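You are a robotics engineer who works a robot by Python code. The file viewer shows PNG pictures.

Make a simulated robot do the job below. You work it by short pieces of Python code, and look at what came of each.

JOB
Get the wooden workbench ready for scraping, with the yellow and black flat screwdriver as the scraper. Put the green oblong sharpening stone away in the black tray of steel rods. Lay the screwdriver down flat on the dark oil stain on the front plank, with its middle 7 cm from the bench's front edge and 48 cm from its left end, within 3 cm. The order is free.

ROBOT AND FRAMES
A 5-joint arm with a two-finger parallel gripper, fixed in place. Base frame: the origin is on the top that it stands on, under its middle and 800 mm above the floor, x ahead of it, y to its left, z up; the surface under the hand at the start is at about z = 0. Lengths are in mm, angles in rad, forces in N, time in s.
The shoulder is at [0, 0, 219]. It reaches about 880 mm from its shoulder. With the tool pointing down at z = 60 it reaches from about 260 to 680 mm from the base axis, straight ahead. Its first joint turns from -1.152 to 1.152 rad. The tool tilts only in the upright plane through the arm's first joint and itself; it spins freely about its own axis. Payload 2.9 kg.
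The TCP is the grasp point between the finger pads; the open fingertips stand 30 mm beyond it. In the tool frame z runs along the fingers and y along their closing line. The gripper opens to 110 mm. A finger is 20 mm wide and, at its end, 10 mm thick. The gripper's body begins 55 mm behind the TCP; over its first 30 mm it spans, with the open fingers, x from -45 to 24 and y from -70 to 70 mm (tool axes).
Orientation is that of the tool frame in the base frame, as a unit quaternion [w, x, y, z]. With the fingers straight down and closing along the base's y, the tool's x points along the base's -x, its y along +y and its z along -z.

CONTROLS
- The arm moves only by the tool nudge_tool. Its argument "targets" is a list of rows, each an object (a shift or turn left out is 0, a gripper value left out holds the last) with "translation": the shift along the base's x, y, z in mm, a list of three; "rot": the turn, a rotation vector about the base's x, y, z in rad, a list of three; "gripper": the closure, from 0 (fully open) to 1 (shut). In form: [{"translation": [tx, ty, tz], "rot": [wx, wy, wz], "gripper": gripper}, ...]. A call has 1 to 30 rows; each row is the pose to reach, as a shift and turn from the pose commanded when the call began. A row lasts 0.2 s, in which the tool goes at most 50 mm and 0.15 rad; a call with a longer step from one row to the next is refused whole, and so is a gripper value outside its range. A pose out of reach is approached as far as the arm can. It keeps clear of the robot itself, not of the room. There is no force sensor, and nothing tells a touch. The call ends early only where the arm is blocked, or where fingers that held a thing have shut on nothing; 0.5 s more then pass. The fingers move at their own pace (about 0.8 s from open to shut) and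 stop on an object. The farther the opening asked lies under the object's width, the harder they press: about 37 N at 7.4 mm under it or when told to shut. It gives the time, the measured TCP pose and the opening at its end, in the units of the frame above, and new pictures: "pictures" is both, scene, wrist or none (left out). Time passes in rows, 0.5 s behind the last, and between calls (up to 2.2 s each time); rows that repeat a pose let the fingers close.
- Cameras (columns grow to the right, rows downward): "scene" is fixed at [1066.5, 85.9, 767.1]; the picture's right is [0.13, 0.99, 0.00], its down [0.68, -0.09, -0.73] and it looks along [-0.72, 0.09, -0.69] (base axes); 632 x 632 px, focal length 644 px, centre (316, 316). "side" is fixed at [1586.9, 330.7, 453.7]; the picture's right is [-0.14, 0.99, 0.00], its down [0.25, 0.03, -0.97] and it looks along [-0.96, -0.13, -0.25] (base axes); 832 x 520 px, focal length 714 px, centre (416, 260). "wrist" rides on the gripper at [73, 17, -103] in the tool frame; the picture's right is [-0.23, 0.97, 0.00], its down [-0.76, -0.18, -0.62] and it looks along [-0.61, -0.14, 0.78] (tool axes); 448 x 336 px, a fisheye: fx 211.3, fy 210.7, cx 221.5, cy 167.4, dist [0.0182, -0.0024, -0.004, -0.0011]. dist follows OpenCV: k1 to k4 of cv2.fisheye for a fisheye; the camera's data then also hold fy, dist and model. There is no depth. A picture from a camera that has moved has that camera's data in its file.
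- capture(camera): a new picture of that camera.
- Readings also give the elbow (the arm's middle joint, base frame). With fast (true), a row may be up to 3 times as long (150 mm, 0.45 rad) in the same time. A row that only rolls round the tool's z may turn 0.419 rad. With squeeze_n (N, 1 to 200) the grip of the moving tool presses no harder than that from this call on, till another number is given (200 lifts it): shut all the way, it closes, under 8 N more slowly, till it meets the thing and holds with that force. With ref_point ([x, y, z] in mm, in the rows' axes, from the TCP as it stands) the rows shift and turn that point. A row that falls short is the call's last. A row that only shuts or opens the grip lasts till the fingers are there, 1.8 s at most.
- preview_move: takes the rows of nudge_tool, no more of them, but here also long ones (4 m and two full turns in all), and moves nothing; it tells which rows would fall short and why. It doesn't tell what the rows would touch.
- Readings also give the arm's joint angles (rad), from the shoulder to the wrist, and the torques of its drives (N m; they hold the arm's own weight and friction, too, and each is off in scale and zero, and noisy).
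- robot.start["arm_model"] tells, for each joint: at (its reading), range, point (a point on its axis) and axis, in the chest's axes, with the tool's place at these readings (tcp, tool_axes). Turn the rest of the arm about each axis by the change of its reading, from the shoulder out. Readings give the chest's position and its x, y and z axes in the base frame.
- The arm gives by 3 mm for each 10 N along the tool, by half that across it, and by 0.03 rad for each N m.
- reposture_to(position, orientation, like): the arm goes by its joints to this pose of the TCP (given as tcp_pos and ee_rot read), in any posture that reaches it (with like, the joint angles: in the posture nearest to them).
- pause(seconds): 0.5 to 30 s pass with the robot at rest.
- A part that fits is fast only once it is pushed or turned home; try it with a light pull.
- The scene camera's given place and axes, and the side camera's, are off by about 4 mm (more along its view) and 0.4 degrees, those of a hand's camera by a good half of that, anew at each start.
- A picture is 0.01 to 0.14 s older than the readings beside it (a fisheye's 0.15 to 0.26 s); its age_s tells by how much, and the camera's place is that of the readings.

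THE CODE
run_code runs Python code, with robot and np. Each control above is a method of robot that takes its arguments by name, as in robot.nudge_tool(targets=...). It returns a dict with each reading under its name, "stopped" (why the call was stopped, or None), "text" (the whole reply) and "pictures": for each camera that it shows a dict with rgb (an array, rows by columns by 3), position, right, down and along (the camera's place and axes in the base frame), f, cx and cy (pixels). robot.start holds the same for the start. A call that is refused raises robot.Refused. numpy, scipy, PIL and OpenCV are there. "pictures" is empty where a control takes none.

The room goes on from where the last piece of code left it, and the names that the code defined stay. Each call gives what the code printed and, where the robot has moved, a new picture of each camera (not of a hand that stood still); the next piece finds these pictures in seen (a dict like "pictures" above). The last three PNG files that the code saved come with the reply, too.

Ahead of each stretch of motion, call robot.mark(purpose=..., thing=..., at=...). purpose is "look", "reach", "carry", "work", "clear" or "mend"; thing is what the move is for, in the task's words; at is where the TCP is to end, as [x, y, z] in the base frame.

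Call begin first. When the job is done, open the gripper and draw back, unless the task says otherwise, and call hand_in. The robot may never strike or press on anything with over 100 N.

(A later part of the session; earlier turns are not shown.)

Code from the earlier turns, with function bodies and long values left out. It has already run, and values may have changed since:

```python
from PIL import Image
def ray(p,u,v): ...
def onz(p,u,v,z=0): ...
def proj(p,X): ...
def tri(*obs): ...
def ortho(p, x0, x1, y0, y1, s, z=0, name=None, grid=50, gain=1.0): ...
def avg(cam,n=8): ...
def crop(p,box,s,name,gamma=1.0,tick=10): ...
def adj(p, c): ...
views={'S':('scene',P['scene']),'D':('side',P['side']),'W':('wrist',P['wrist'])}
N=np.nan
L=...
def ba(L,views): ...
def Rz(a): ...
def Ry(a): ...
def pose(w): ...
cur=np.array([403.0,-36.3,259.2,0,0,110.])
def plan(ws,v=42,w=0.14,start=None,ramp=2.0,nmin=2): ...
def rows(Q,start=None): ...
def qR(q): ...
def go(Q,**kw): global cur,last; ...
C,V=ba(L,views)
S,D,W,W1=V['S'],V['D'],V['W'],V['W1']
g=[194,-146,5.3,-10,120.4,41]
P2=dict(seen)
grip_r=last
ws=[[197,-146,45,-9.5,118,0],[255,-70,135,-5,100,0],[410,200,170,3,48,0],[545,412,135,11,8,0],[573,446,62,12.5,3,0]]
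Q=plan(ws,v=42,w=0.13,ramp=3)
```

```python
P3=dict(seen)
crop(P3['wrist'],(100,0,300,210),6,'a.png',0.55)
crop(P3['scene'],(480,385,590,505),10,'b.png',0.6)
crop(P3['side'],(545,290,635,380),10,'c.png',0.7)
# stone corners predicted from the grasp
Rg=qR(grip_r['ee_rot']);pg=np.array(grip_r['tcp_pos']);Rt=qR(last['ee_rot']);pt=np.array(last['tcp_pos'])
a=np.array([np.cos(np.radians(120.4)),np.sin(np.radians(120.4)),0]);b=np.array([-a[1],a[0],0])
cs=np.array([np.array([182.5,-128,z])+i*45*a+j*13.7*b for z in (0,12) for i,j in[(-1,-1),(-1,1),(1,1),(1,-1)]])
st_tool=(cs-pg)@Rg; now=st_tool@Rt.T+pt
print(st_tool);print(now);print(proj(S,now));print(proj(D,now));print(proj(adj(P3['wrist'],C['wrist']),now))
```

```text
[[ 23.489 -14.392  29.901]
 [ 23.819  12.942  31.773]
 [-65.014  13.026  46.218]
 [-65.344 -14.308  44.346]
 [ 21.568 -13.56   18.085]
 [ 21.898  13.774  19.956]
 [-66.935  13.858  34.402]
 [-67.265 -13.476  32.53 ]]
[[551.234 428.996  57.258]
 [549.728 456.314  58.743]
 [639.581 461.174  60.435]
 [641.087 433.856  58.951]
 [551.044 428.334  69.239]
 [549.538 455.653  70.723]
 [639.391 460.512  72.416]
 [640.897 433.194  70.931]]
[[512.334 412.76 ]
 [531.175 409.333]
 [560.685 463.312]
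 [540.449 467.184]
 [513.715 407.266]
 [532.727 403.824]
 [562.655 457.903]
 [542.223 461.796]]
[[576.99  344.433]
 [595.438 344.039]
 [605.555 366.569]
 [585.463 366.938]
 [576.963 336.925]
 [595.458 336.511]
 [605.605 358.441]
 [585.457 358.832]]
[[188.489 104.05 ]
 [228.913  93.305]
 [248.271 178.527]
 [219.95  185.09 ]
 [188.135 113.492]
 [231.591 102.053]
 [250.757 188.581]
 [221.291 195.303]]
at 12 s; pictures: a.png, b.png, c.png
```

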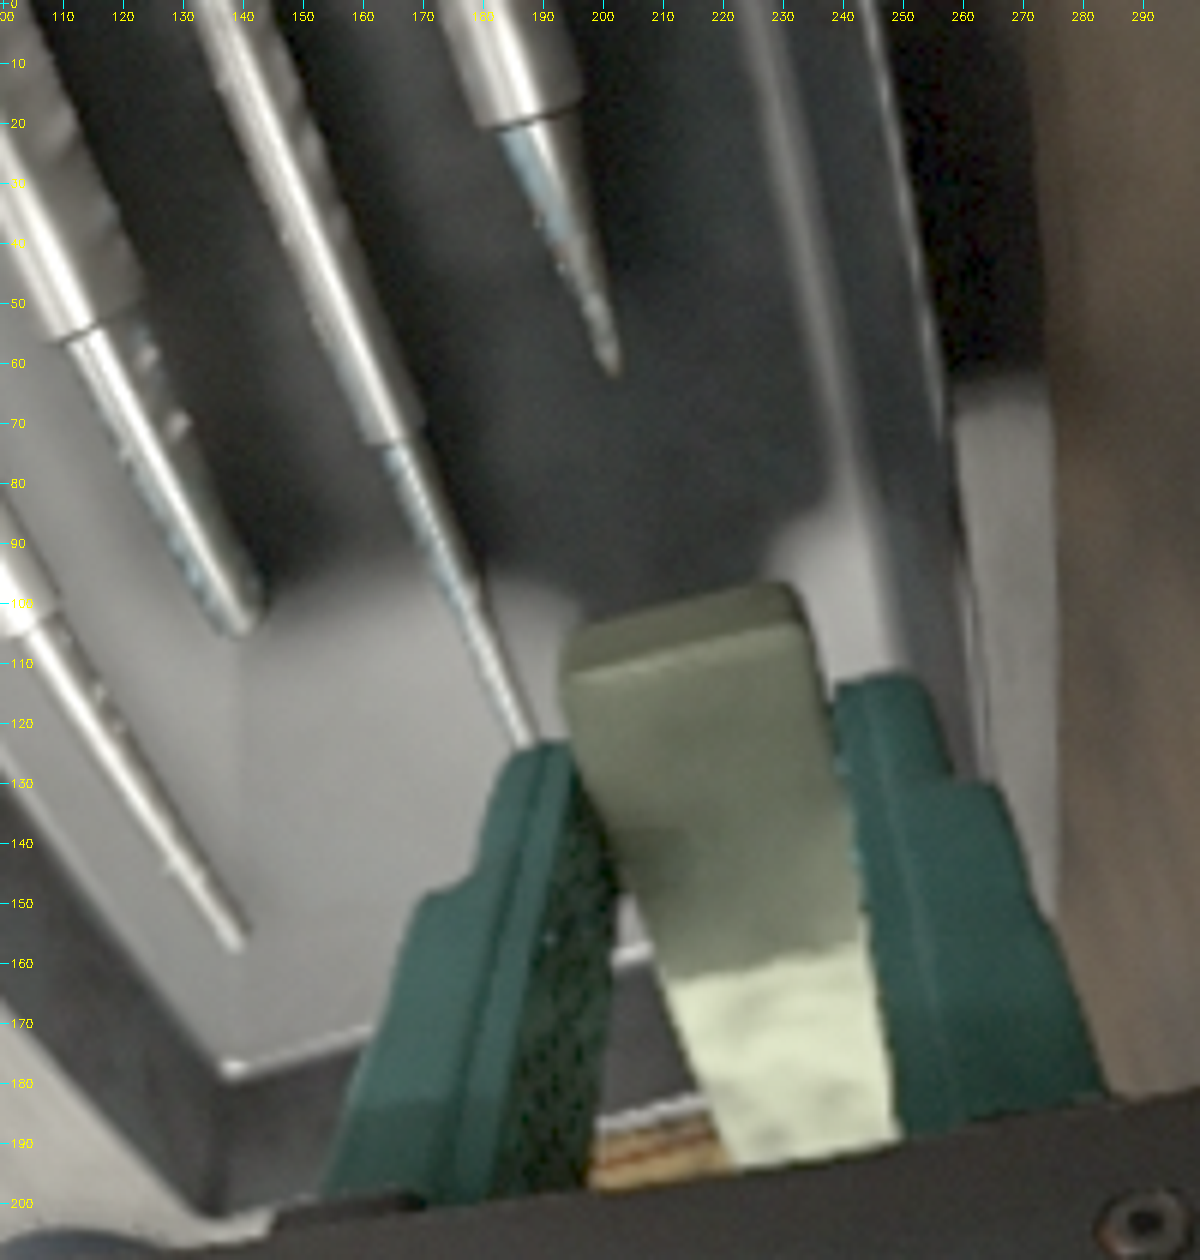

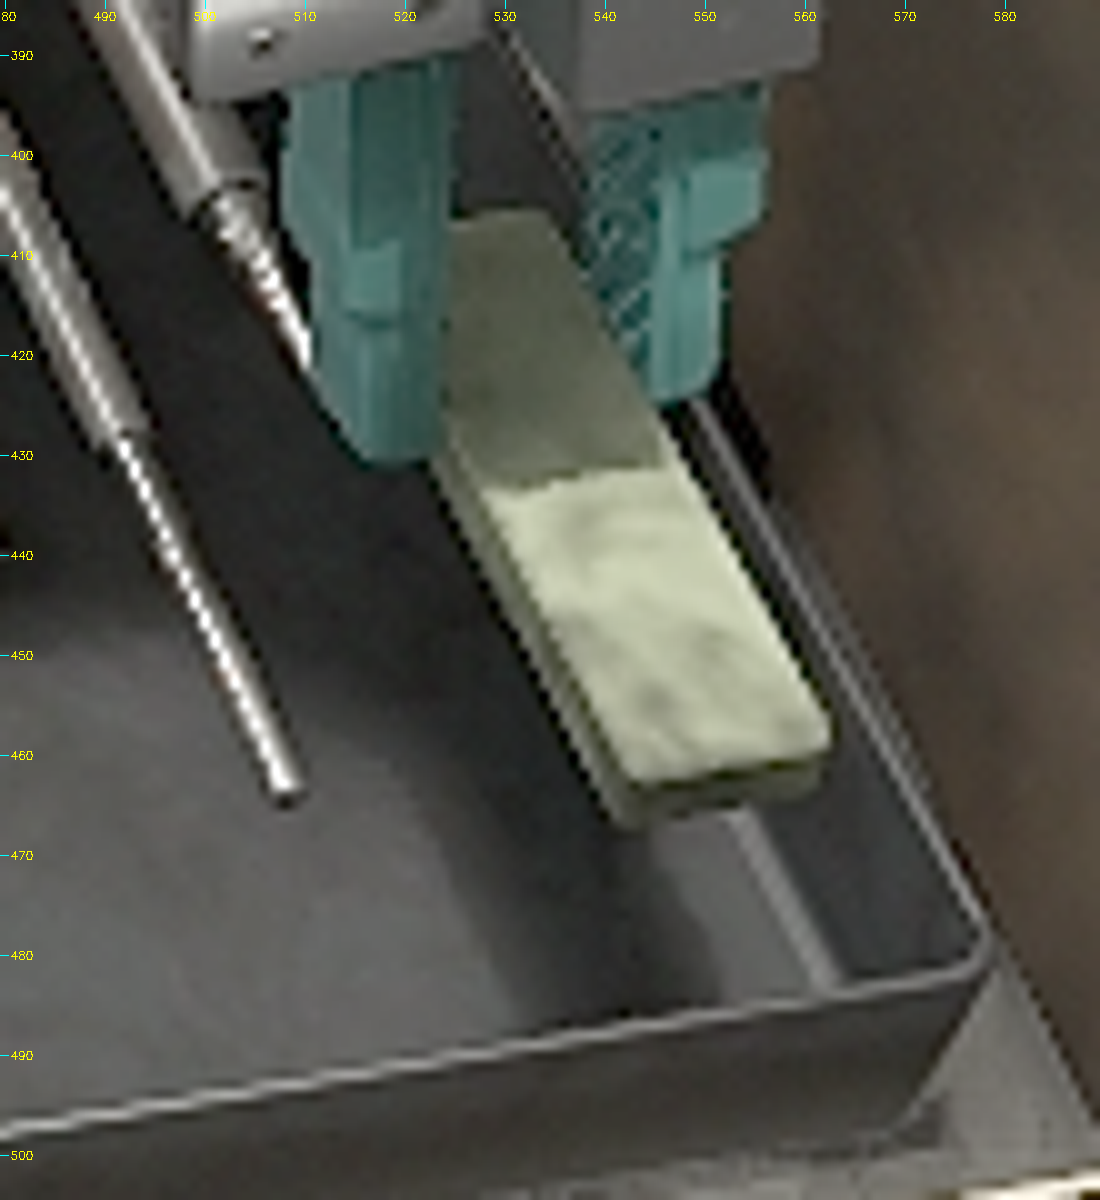

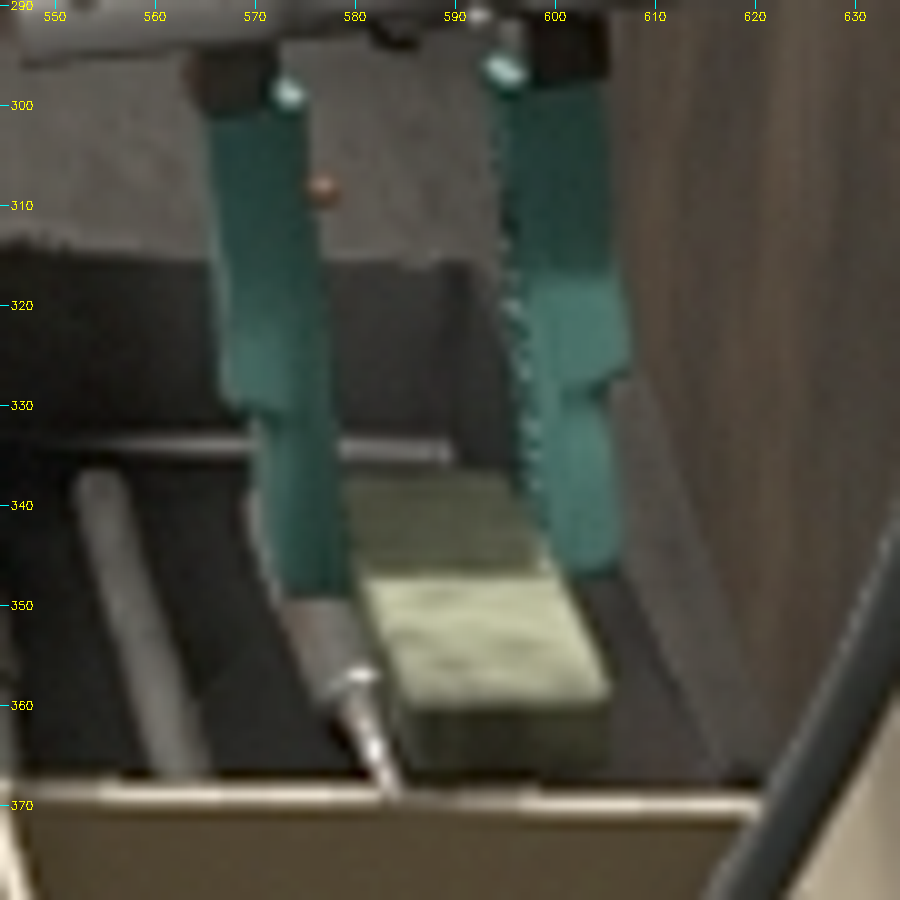

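```python
views['W3']=('wrist',P3['wrist'])
L['rod2'][0]['W3']=(139.3,102)
L['rod1']=(dict(S=(469.6,480.4),W3=(139.3,156.5)),(N,N,N),1)
L['rod4']=(dict(S=(513.5,426.5),W3=(201.7,62)),(N,N,N),1)
L['rod4s']=(dict(S=(502.2,404.5),W3=(188.3,18.5),D=(580.7,358.5)),(N,N,N),1)
L['rod3s']=(dict(S=(491.6,428.5),W3=(165.2,72)),(N,N,N),1)
L['nut1'][0]['W3']=(90.3,164.3); L['wash1'][0]['W3']=(41,159.3)
tp=lambda v:tuple(pt+Rt@np.array(v))
L['fl3']=(dict(S=(519.3,430.6),D=(576,349.3)),tp([-9,-18.3,30]),1.2)
L['fr3']=(dict(S=(547.8,424.3),D=(602.6,347)),tp([-9,18.3,30]),1.2)
L['fw1']=(dict(W3=(238.7,113.3)),tp([9,13.7,30]),1.0)
L['fw2']=(dict(W3=(195.3,122.8)),tp([9,-13.7,30]),1.0)
C,V=ba(L,views); S,D,W,W1,W3=V['S'],V['D'],V['W'],V['W1'],V['W3']
def plane(p,a,b):
    o,d1=ray(p,*a);_,d2=ray(p,*b);return o,np.cross(d1,d2)
def hit(p,uv,pl):
    o,d=ray(p,*uv);return o+d*((pl[0]-o)@pl[1])/(d@pl[1])
print('floor edge',[hit(W3,uv,plane(S,(551.5,466),(560.5,483))) for uv in[(223,3),(237.5,65)]])
print('rim',[hit(W3,uv,plane(S,(550,426),(577.5,477))) for uv in[(244.5,3),(256.5,68),(264,125)]])
for z in(3,5,7): print(z,'edge',onz(W3,237.5,65,z),onz(W3,246.5,108,z),onz(S,556,474.5,z),'far',onz(W3,204,158,z),onz(W3,150,173,z))
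print('rim39',onz(W3,256.5,68,39),onz(W3,264,125,39),onz(S,560,444.5,39),'far',onz(W3,207,184,39),onz(S,550,485.3,39))
print('near floor',tri((S,487.8,341.5),(D,588.5,335.8)))
print('stone',tri((S,542.2,463),(D,585.3,360.2)),tri((S,563,459.3),(D,605.8,359.8)))
```

```text
scene [-0.14  0.22 -0.4 ] [-0.4 -0.7  2.6]
side [-0.   -0.28  0.06] [ 1.2 -0.6 -4.4]
wrist [0.02 0.09 0.  ] [1.2 3.2 4.1]
bolt1 [ 386.5 -148.9   -0.4] {'S': [0.2, 0.0], 'D': [0.1, -0.3], 'W': [-0.1, -0.1], 'W1': [-0.2, -0.2]}
bolt2 [344.4 -64.6   0.4] {'S': [0.1, -0.1], 'W': [-0.1, -0.1], 'W1': [-0.2, -0.0]}
stainc [ 316.5 -140.8    0.1] {'S': [-0.1, -0.2], 'D': [-0.2, 0.0], 'W': [0.5, 0.3], 'W1': [0.1, -0.0]}
spot [377.5 -82.5  -0.2] {'S': [0.0, -0.0], 'W': [-0.1, 0.1], 'W1': [0.0, 0.1]}
hole [397.2  90.2  31.3] {'S': [-0.1, -0.1], 'W': [-0.2, 0.1], 'D': [0.4, 0.0]}
shaft [485.   86.1  10.3] {'S': [-0.2, 0.1], 'D': [0.3, -0.1]}
pink [500.8  20.2   9.8] {'S': [-0.3, 0.2], 'W': [0.4, -0.3]}
wash1 [587.  220.5   0.7] {'S': [-0.1, -0.0], 'W': [0.3, 0.1], 'W3': [0.0, -0.0]}
nut1 [617.9 286.6   2.9] {'S': [-0.1, 0.2], 'W': [0.5, 0.2], 'W3': [-0.1, -0.2]}
wash2 [572.3 288.4   0.8] {'S': [0.3, -0.1], 'D': [-0.3, 0.0]}
h1 [608.7  64.1  77.4] {'S': [-0.1, 0.2], 'D': [-0.0, -0.2], 'W': [0.2, -0.2]}
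h2 [616.    8.6  76.9] {'S': [0.1, -0.0], 'D': [-0.1, 0.0]}
boxc [715.3 374.   84.7] {'S': [0.1, -0.1], 'D': [-0.0, 0.0], 'W': [-0.3, 0.1]}
trayf [362.3 467.4   4.8] {'S': [0.0, -0.0], 'D': [-0.0, 0.0]}
rod3 [601.1 416.   11.7] {'S': [0.0, -0.0], 'W': [-0.0, 0.0]}
rod2 [559.5 383.4  13.7] {'S': [-0.6, -0.3], 'W': [-0.2, -0.5], 'W3': [0.5, 0.2]}
fl [412.8 -97.1 259. ] {'S': [-0.0, -0.1], 'D': [0.2, 0.1]}
fr [412.3  24.1 259.1] {'S': [0.1, -0.2], 'D': [-0.2, 0.1]}
base [80.4 -0.4 -1.5] {'S': [0.8, -0.1], 'D': [-1.2, -0.2]}
st1 [ 217.8 -158.2   11.8] {'S': [-0.6, 0.1], 'D': [-0.0, 0.3], 'W1': [0.0, 0.3]}
st2 [ 194.8 -172.1   12.2] {'S': [-0.2, 0.3], 'D': [-0.1, 0.0], 'W1': [0.1, 0.2]}
stn [ 257.5 -168.5    1. ] {'S': [0.2, 0.2], 'W1': [0.1, -0.1]}
sp2 [ 210.7 -128.5    0.5] {'S': [0.2, 0.0], 'W1': [0.0, -0.1]}
rod1 [620.4 355.2  12.1] {'S': [0.2, 0.1], 'W3': [-0.2, -0.0]}
rod4 [540.6 444.1  11.1] {'S': [-0.5, -0.0], 'W3': [0.2, 0.0]}
rod4s [502.1 441.7  14.6] {'S': [0.8, -0.2], 'W3': [-0.3, 0.0], 'D': [0.1, 0.3]}
rod3s [540.6 412.9  11. ] {'S': [0.5, 0.1], 'W3': [-0.2, -0.1]}
fl3 [583.6 425.9  62.2] {'S': [-0.0, -0.0], 'D': [0.1, -0.0]}
fr3 [581.8 464.1  67.3] {'S': [-0.7, 0.1], 'D': [0.2, -0.1]}
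fw1 [563.7 459.4  63.2] {'W3': [-0.1, 0.1]}
fw2 [565.3 429.5  59.8] {'W3': [0.1, 0.0]}
floor edge [array([496.535, 470.363,   4.02 ]), array([552.618, 473.771,   4.268])]
rim [array([495.659, 477.331,  41.969]), array([543.354, 480.598,  40.4  ]), array([597.468, 483.71 ,  39.648])]
3 edge [553.117 474.001   3.   ] [600.557 477.191   3.   ] [620.097 478.736   3.   ] far [655.083 420.836   3.   ] [657.597 351.229   3.   ]
5 edge [552.33  473.638   5.   ] [599.236 476.793   5.   ] [621.261 477.706   5.   ] far [653.147 421.072   5.   ] [655.633 352.248   5.   ]
7 edge [551.542 473.275   7.   ] [597.914 476.394   7.   ] [622.425 476.676   7.   ] far [651.212 421.308   7.   ] [653.67  353.268   7.   ]
rim39 [543.955 480.986  39.   ] [597.993 483.903  39.   ] [596.632 484.077  39.   ] far [659.003 419.217  39.   ] [655.495 446.2    39.   ]
near floor (array([362.7, 466.5,   2.6]), [0.1, 0.1])
stone (array([640.1, 434. ,  68.7]), [0.0, 0.0]) (array([638.9, 461.8,  70.3]), [0.1, 0.1])
at 12 s; pictures: none, as the robot has not moved
```

```python
g=[572.7,448.6,8.7,12.5,3,0]
Q=plan([[572.8,448.3,42,12.5,3,0],g],v=12)
print(robot.preview_move(targets=rows(Q))['text'])
robot.mark(purpose='carry',thing='green oblong sharpening stone',at=pose(g)[0].round(1).tolist())
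r=go(Q,pictures='both')
crop(r['pictures']['wrist'],(100,0,320,210),5,'a.png',0.55)
crop(r['pictures']['scene'],(480,385,590,505),9,'b.png',0.6);
```

```text
every row is in reach
time_s: 13.7
tcp_pos: [568.4, 443.7, 39.0]
ee_rot: [0.088, -0.022, 0.994, 0.065]
opening: 27.0
joint angles: [-0.665, 1.332, 0.0, 0.428, 0.0, 1.162, 0.621]
joint torques: [-0.82, -16.84, -0.92, -5.89, 0.09, -0.38, -0.04]
elbow: [264.1, 206.2, 271.4]
joints allow a turn about the tool's z of: [2.269, -3.491]
chest position: [-0.2, 0.0, 218.7]
chest axes: [[1.0, 0.0, 0.0], [0.0, 1.0, 0.0], [0.0, 0.0, 1.0]]
stopped None err [ 0.812 -0.896  1.011] [-0.001 -0.002  0.003]
at 14 s; pictures: scene, wrist, side, a.png, b.png
```

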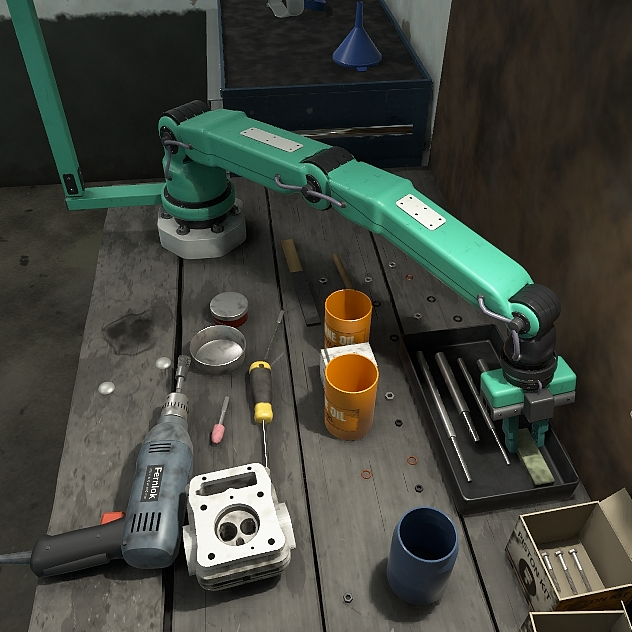

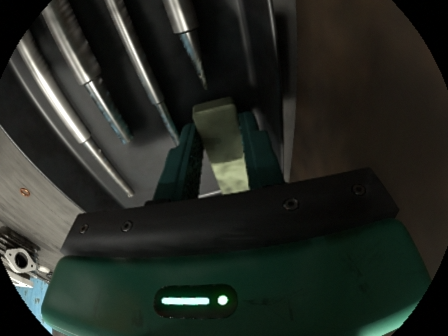

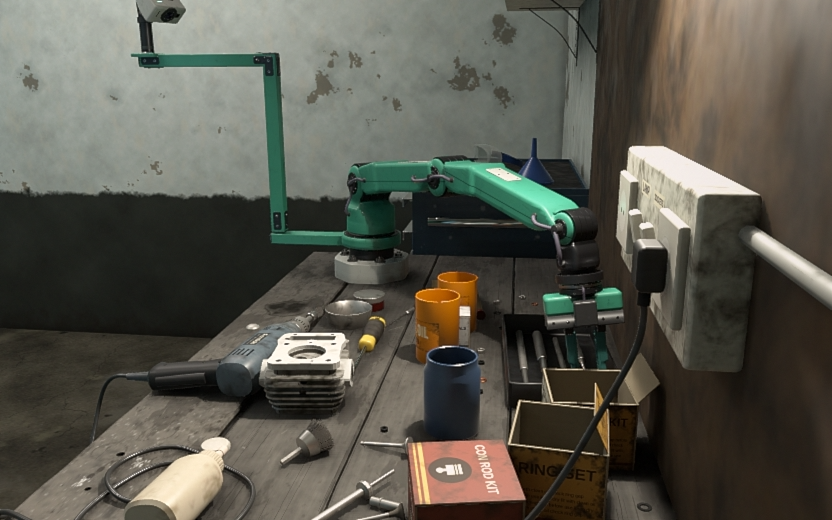

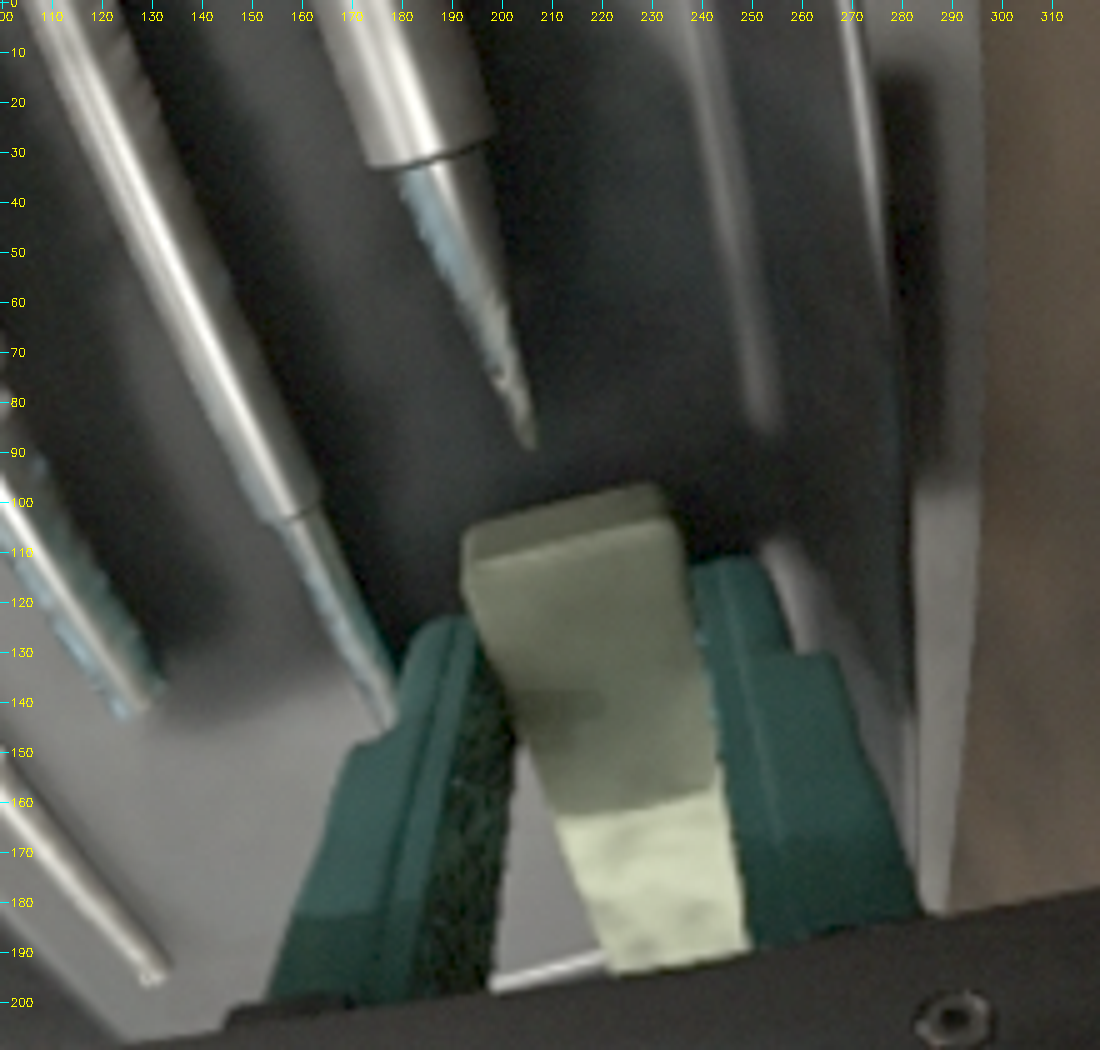

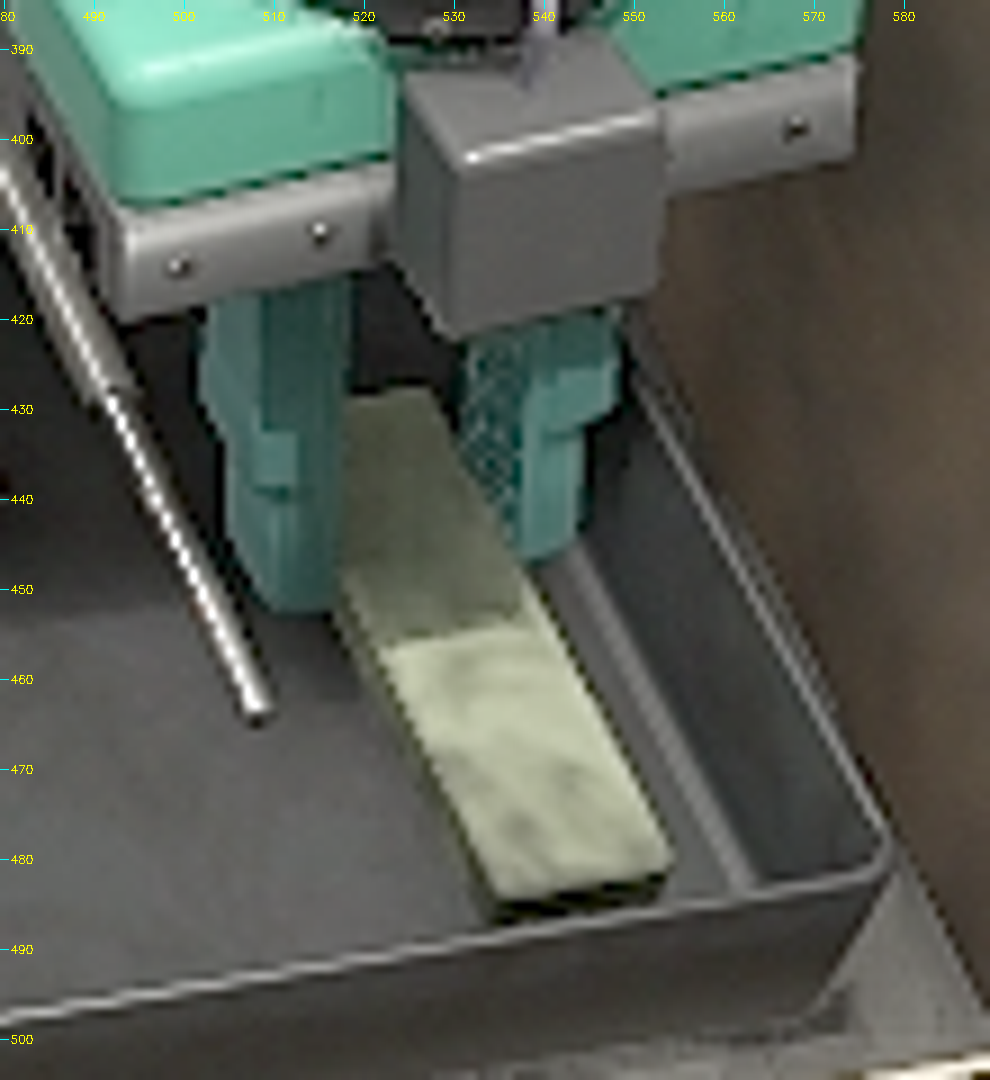

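```python
c0=cur.copy()
op=list(c0[:5])+[33.5]
up=[570,445,70,12.5,3,33.5]
hov=[440,88,70,0,-1,56]
Qall=plan([up,[535,385,145,9,2,42],[465,185,160,2,0,56],[443,100,125,0,-1,56],hov],start=op,v=42,ramp=3)
print(Qall)
k=int(np.argmax(Qall[:,2]>75))+1
Qa=np.vstack([op,op,plan([up],start=op,v=25)])
Qb=plan([[540,395,140,9.5,2,42],[465,185,160,2,0,56],[443,100,125,0,-1,56],hov],start=up,v=42,ramp=2)
print(robot.preview_move(targets=rows(np.vstack([Qa,Qb])))['text'])
robot.mark(purpose='clear',thing='green oblong sharpening stone',at=pose(up)[0].round(1).tolist())
r=go(Qa)
assert r['stopped'] is None and r['opening']>31
robot.mark(purpose='reach',thing='yellow and black flat screwdriver',at=[440,88,35])
r=go(Qb)
```

```text
[[572.664 448.553  15.5    12.5     3.     33.5  ]
 [572.143 447.871  35.878  12.5     3.     33.5  ]
 [570.027 445.037  69.68   12.5     3.     33.5  ]
 [560.488 430.259 106.16   11.657   2.759  35.615]
 [545.412 404.829 134.695  10.078   2.308  39.486]
 [528.168 369.982 147.723   8.314   1.809  43.577]
 [512.815 331.735 152.725   6.76    1.399  47.38 ]
 [498.905 292.846 156.122   5.349   1.031  50.794]
 [485.932 253.627 158.392   4.042   0.674  53.596]
 [473.669 214.213 159.69    2.831   0.302  55.488]
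 [462.082 174.688 159.366   1.72   -0.119  56.   ]
 [451.992 136.219 149.375   0.721  -0.609  56.   ]
 [443.61  102.449 128.43    0.015  -0.992  56.   ]
 [440.654  90.628  97.022   0.     -1.     56.   ]
 [440.043  88.172  76.797   0.     -1.     56.   ]
 [440.     88.     70.      0.     -1.     56.   ]]
every row is in reach
time_s: 16.1
tcp_pos: [565.4, 437.9, 100.7]
ee_rot: [0.087, -0.021, 0.994, 0.064]
opening: 33.5
joint angles: [-0.661, 1.244, 0.0, 0.422, 0.0, 1.255, 0.616]
joint torques: [-0.44, -16.92, -0.97, -5.86, 0.1, -0.32, -0.06]
elbow: [260.1, 202.0, 299.7]
joints allow a turn about the tool's z of: [2.269, -3.491]
chest position: [-0.2, 0.0, 218.7]
chest axes: [[1.0, 0.0, 0.0], [0.0, 1.0, 0.0], [0.0, 0.0, 1.0]]
stopped None err [ 0.518 -3.104  1.411] [-0.003  0.     0.001]
time_s: 19.3
tcp_pos: [440.6, 88.9, 102.2]
ee_rot: [-0.001, 0.008, 1.0, 0.0]
opening: 56.2
joint angles: [-0.195, 0.464, 0.0, 1.845, 0.0, 0.833, 0.213]
joint torques: [-0.5, -10.1, -1.01, -3.91, 0.09, -0.25, -0.02]
elbow: [177.5, 33.4, 509.8]
joints allow a turn about the tool's z of: [2.793, -3.142]
chest position: [-0.2, 0.0, 218.7]
chest axes: [[1.0, 0.0, 0.0], [0.0, 1.0, 0.0], [0.0, 0.0, 1.0]]
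stopped None err [0.6 0.9 2.2] [0.    0.002 0.001]
at 19 s; pictures: scene, wrist, side
```

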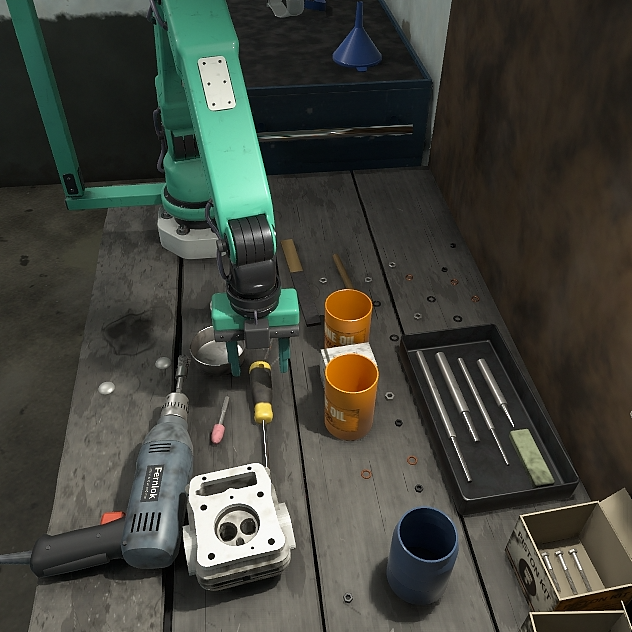

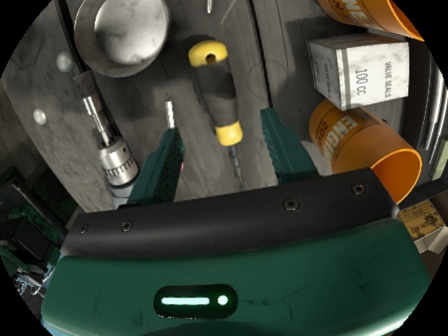

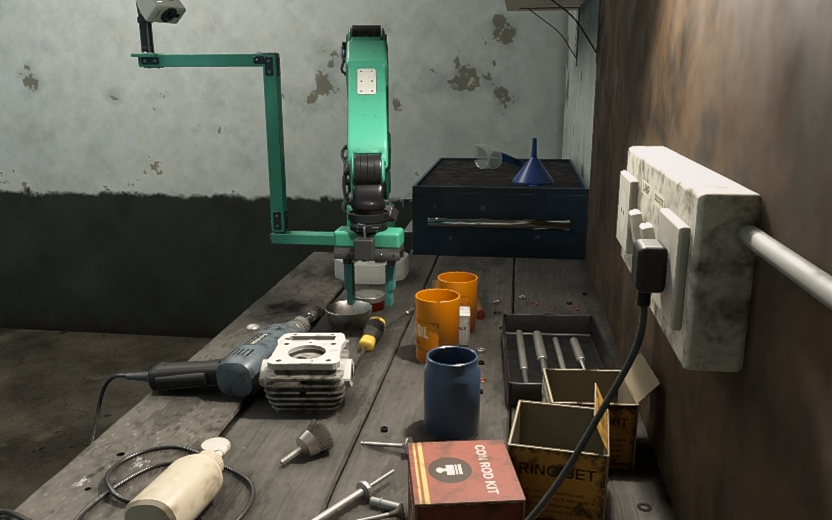

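```python
P4=dict(seen); W4=adj(P4['wrist'],C['wrist'])
ortho(W4,360,620,20,160,4,14,'a.png',grid=20,gain=1.5)
crop(P4['wrist'],(150,25,300,200),6,'b.png',0.7)
ortho(W,360,640,20,160,4,5,'c.png',grid=20,gain=1.3)
print(tri((W4,211.5,59),(S,261,365.2)))
```

```text
(array([398.1,  90.4,  32. ]), [0.0, 0.0])
at 19 s; pictures: a.png, b.png, c.png
```

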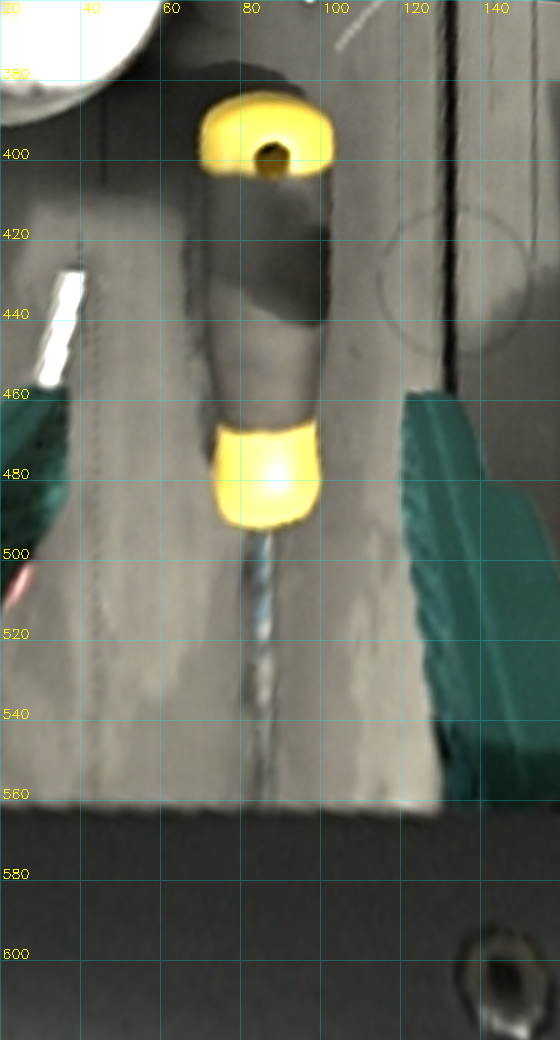

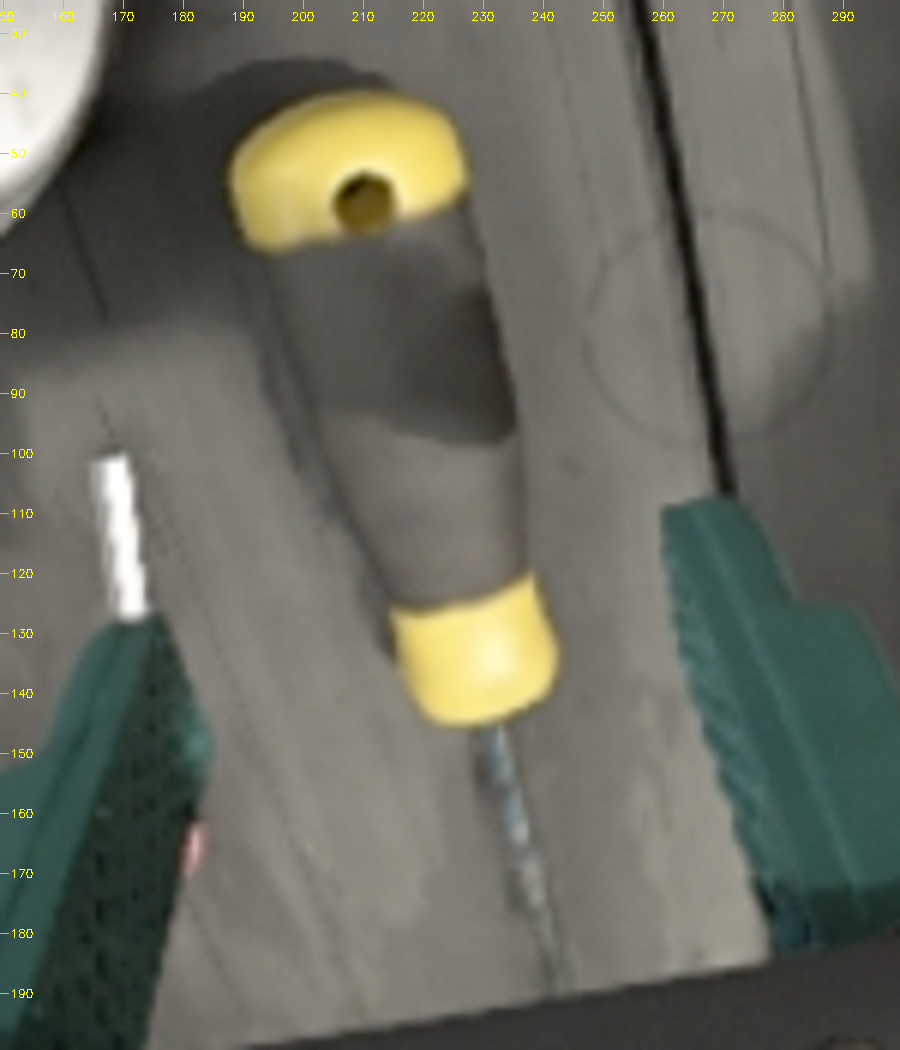

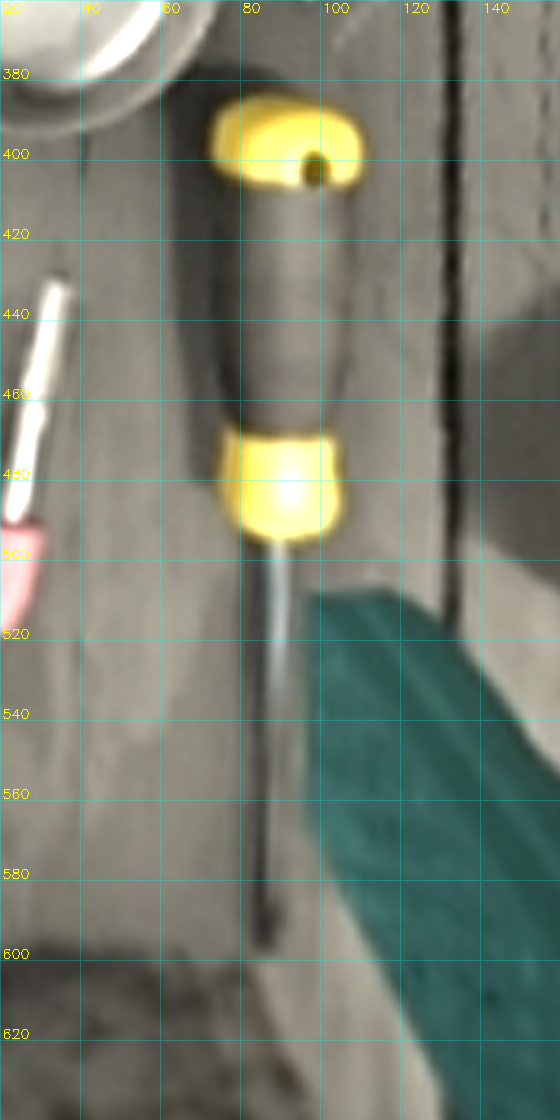

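```python
g=[435,86.3,3.2,0,-0.7,50]
robot.mark(purpose='reach',thing='yellow and black flat screwdriver',at=pose(g)[0].round(1).tolist())
Q=np.vstack([plan([g],v=18),g,g[:5]+[0]])
r=go(Q)
grip2=r
tgt=[221,-133,3.2,0,5,0]
for t in (0,-2,-3):
    tgt[3]=t
    ws=[[430,86,45,0,-0.7,0],[390,50,105,0,0,0],[260,-105,90,t,4,0],[224,-131,35,t,5,0],tgt]
    print(t,robot.preview_move(targets=rows(plan(ws,v=35,ramp=3)))['text'])
```

```text
time_s: 21.7
tcp_pos: [434.1, 85.5, 32.5]
ee_rot: [-0.002, 0.008, 1.0, 0.0]
opening: 32.7
joint angles: [-0.195, 0.586, 0.0, 1.897, 0.0, 0.661, 0.211]
joint torques: [-0.37, -10.83, -1.02, -3.63, 0.09, -0.09, -0.07]
elbow: [210.6, 38.8, 484.6]
joints allow a turn about the tool's z of: [2.793, -3.142]
chest position: [-0.2, 0.0, 218.7]
chest axes: [[1.0, 0.0, 0.0], [0.0, 1.0, 0.0], [0.0, 0.0, 1.0]]
stopped None err [-0.9 -0.8 -0.7] [ 0.     0.004 -0.004]
0 every row is in reach
-2 every row is in reach
-3 every row is in reach
at 22 s; pictures: scene, wrist, side
```

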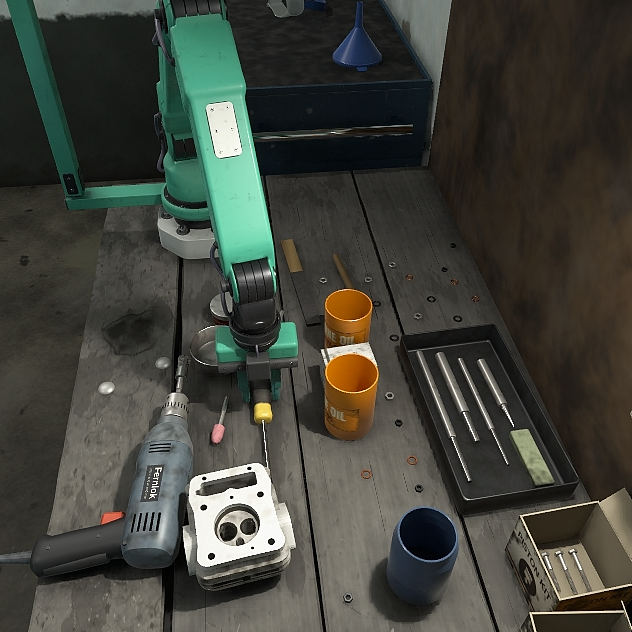

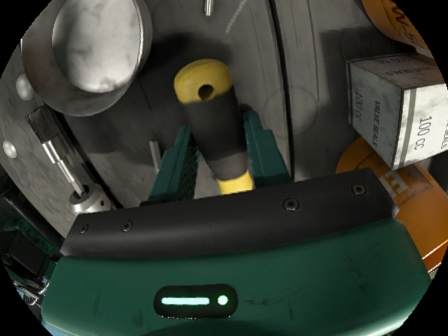

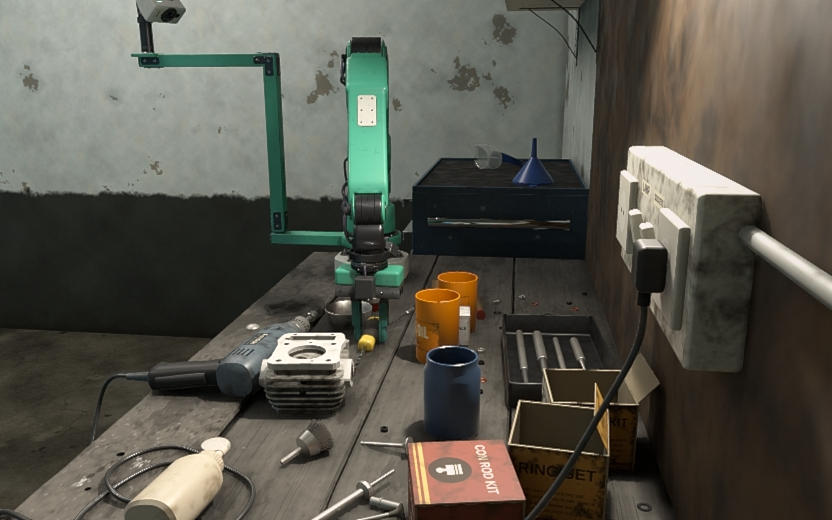

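```python
P5=dict(seen)
ends=np.array([onz(D,313,251.3),onz(D,340,251.7),onz(D,415,254.3),onz(S,235,176.5),onz(S,108,208.5)])
print(ends)
xl=ends[:,0].mean(); mid=np.array([xl+480,-199+70]); print('target',mid)
assert abs(mid[0]-279)<8
h=np.radians(5); tc=mid-55*np.array([np.cos(h),np.sin(h)])
tgt=[tc[0],tc[1]+1,3.2,0,5,0]
ws=[[430,86,45,0,-0.7,0],[388,50,108,0,0,0],[265,-103,95,0,4,0],[tgt[0],tgt[1],28,0,5,0]]
Q=plan(ws,v=35,ramp=3)
robot.mark(purpose='carry',thing='yellow and black flat screwdriver',at=pose(tgt)[0].round(1).tolist())
r=go(Q,pictures='both')
crop(r['pictures']['scene'],(60,240,220,410),6,'a.png',0.7)
crop(robot.capture(camera='side')['pictures']['side'],(220,230,360,345),8,'b.png',0.7);
```

```text
[[-189.748 -198.344    0.   ]
 [-194.921 -126.265    0.   ]
 [-193.357   74.273    0.   ]
 [-202.305   68.714    0.   ]
 [-106.42  -197.943    0.   ]]
target [ 302.65 -129.  ]
Traceback (most recent call last):
  File "code20", line 6, in <module>
    assert abs(mid[0]-279)<8
           ^^^^^^^^^^^^^^^^^
AssertionError
at 22 s; pictures: none, as the robot has not moved
```

```python
mid=np.array([281.,-129])
h=np.radians(5); tc=mid-55*np.array([np.cos(h),np.sin(h)])
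tgt=[tc[0],tc[1]+1,3.2,0,5,0]
ws=[[430,86,45,0,-0.7,0],[388,50,108,0,0,0],[265,-103,95,0,4,0],[tgt[0],tgt[1],28,0,5,0]]
Q=plan(ws,v=35,ramp=3)
robot.mark(purpose='carry',thing='yellow and black flat screwdriver',at=pose(tgt)[0].round(1).tolist())
r=go(Q,pictures='both')
crop(r['pictures']['scene'],(60,240,220,410),6,'a.png',0.7)
crop(robot.capture(camera='side')['pictures']['side'],(220,230,360,345),8,'b.png',0.7);
```

```text
time_s: 23.9
tcp_pos: [328.5, -24.1, 136.7]
ee_rot: [0.001, -0.017, 1.0, -0.001]
opening: 0.0
joint angles: [0.073, 0.106, 0.0, 2.239, 0.0, 0.794, -0.106]
joint torques: [0.05, -7.01, -1.03, -3.84, 0.11, -0.13, -0.11]
elbow: [66.4, -3.3, 554.8]
joints allow a turn about the tool's z of: [2.967, -2.793]
chest position: [-0.2, 0.0, 218.7]
chest axes: [[1.0, 0.0, 0.0], [0.0, 1.0, 0.0], [0.0, 0.0, 1.0]]
stopped in row 9: the held thing left the tool; the commanded pose is now the measured one
stopped stopped in row 9: the held thing left the tool; the commanded pose is now the measured one err [102.291 108.694  78.7  ] [-0.002 -0.002 -0.053]
at 24 s; pictures: scene, wrist, side, a.png, b.png
```

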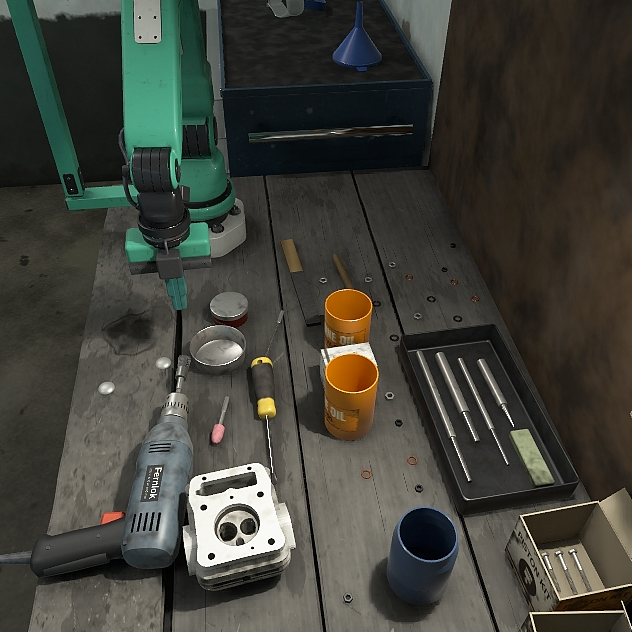

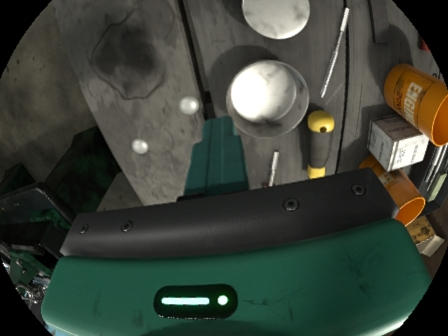

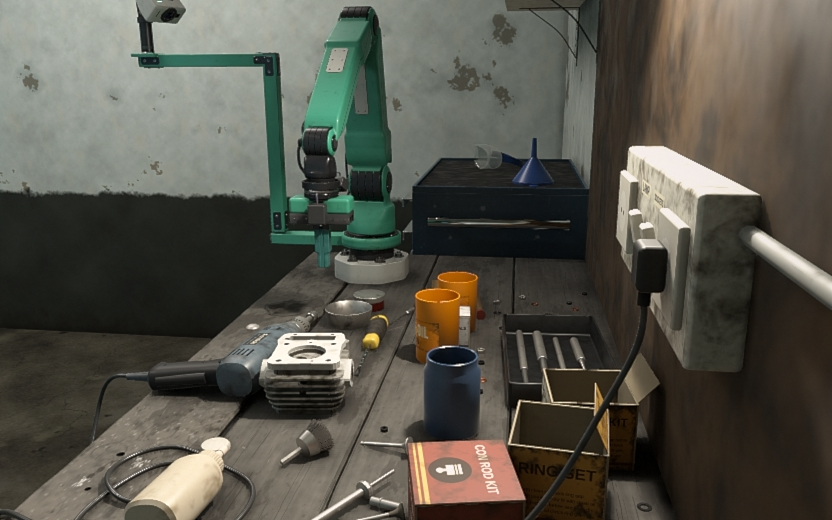

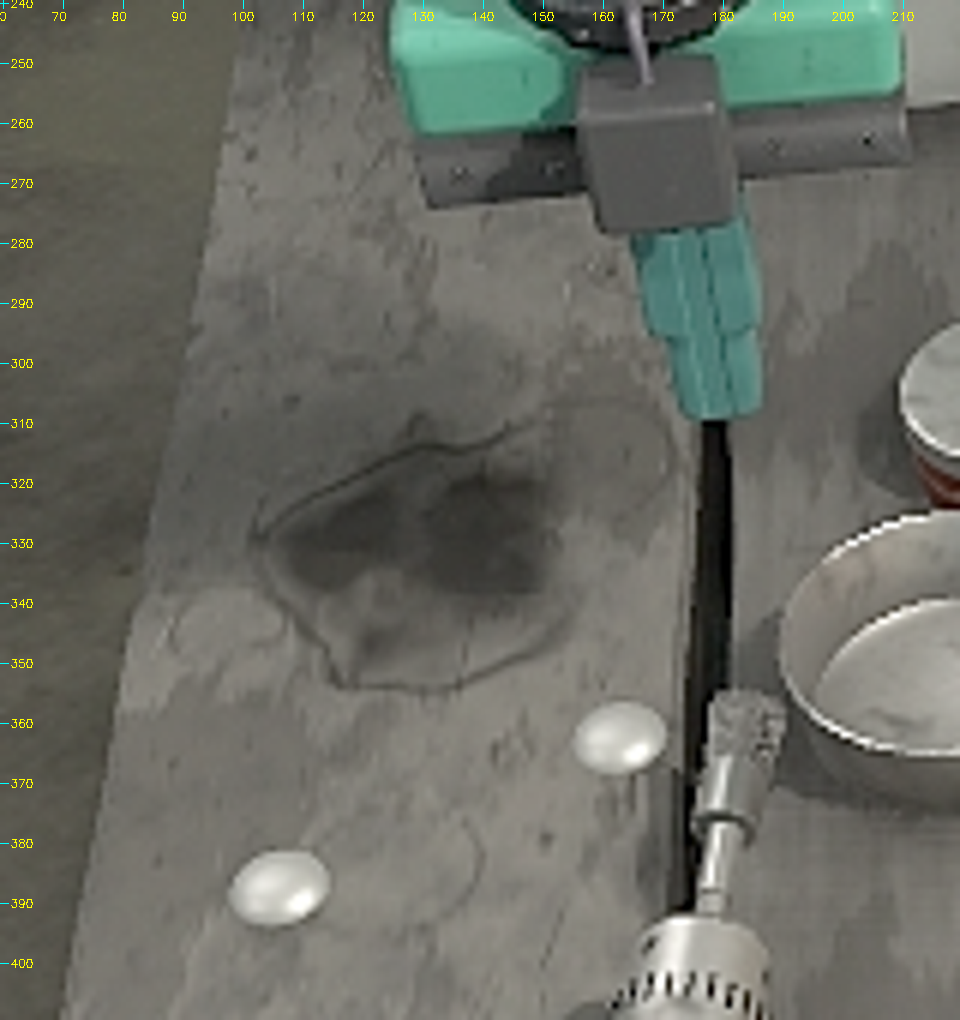

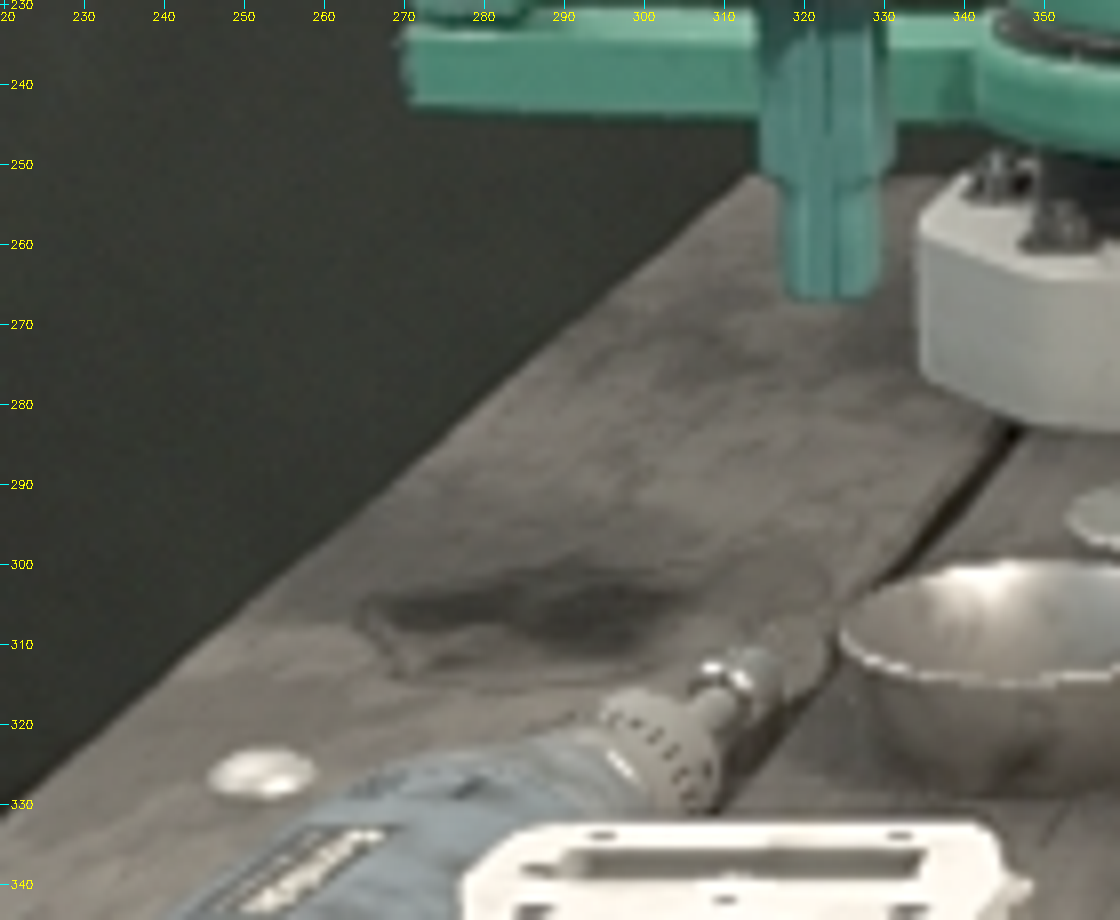

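```python
P6=dict(seen); W6=adj(P6['wrist'],C['wrist']); W5=adj(P5['wrist'],C['wrist'])
ims=[crop(p['scene'],(225,345,305,505),6,'t.png',0.7) for p in (P4,P5,P6)]
Image.fromarray(np.hstack(ims)).save('a.png')
ims=[crop(p['side'],(335,300,405,400),7,'t.png',0.7) for p in (P4,P5,P6)]
Image.fromarray(np.hstack(ims)).save('b.png')
import os; os.remove('t.png')
crop(P5['wrist'],(140,45,310,210),6,'c.png',0.6)
print(Q)
```

```text
[[ 434.884   86.294    8.934    0.      -0.7      0.   ]
 [ 433.327   86.21    26.062    0.      -0.7      0.   ]
 [ 427.58    85.074   54.062    0.      -0.685    0.   ]
 [ 414.033   74.49    83.694    0.      -0.487    0.   ]
 [ 394.979   56.752  105.728    0.      -0.139    0.   ]
 [ 371.576   32.018  107.752    0.       0.405    0.   ]
 [ 350.306    4.991  106.798    0.       1.066    0.   ]
 [ 329.889  -22.665  105.265    0.       1.774    0.   ]
 [ 309.549  -50.333  103.09     0.       2.507    0.   ]
 [ 288.565  -77.425  100.004    0.       3.252    0.   ]
 [ 265.561 -102.496   95.147    0.       3.984    0.   ]
 [ 246.014 -119.143   73.596    0.       4.514    0.   ]
 [ 234.627 -127.565   48.687    0.       4.801    0.   ]
 [ 228.321 -131.579   33.191    0.       4.951    0.   ]
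 [ 226.209 -132.794   28.       0.       5.       0.   ]]
at 24 s; pictures: a.png, b.png, c.png
```

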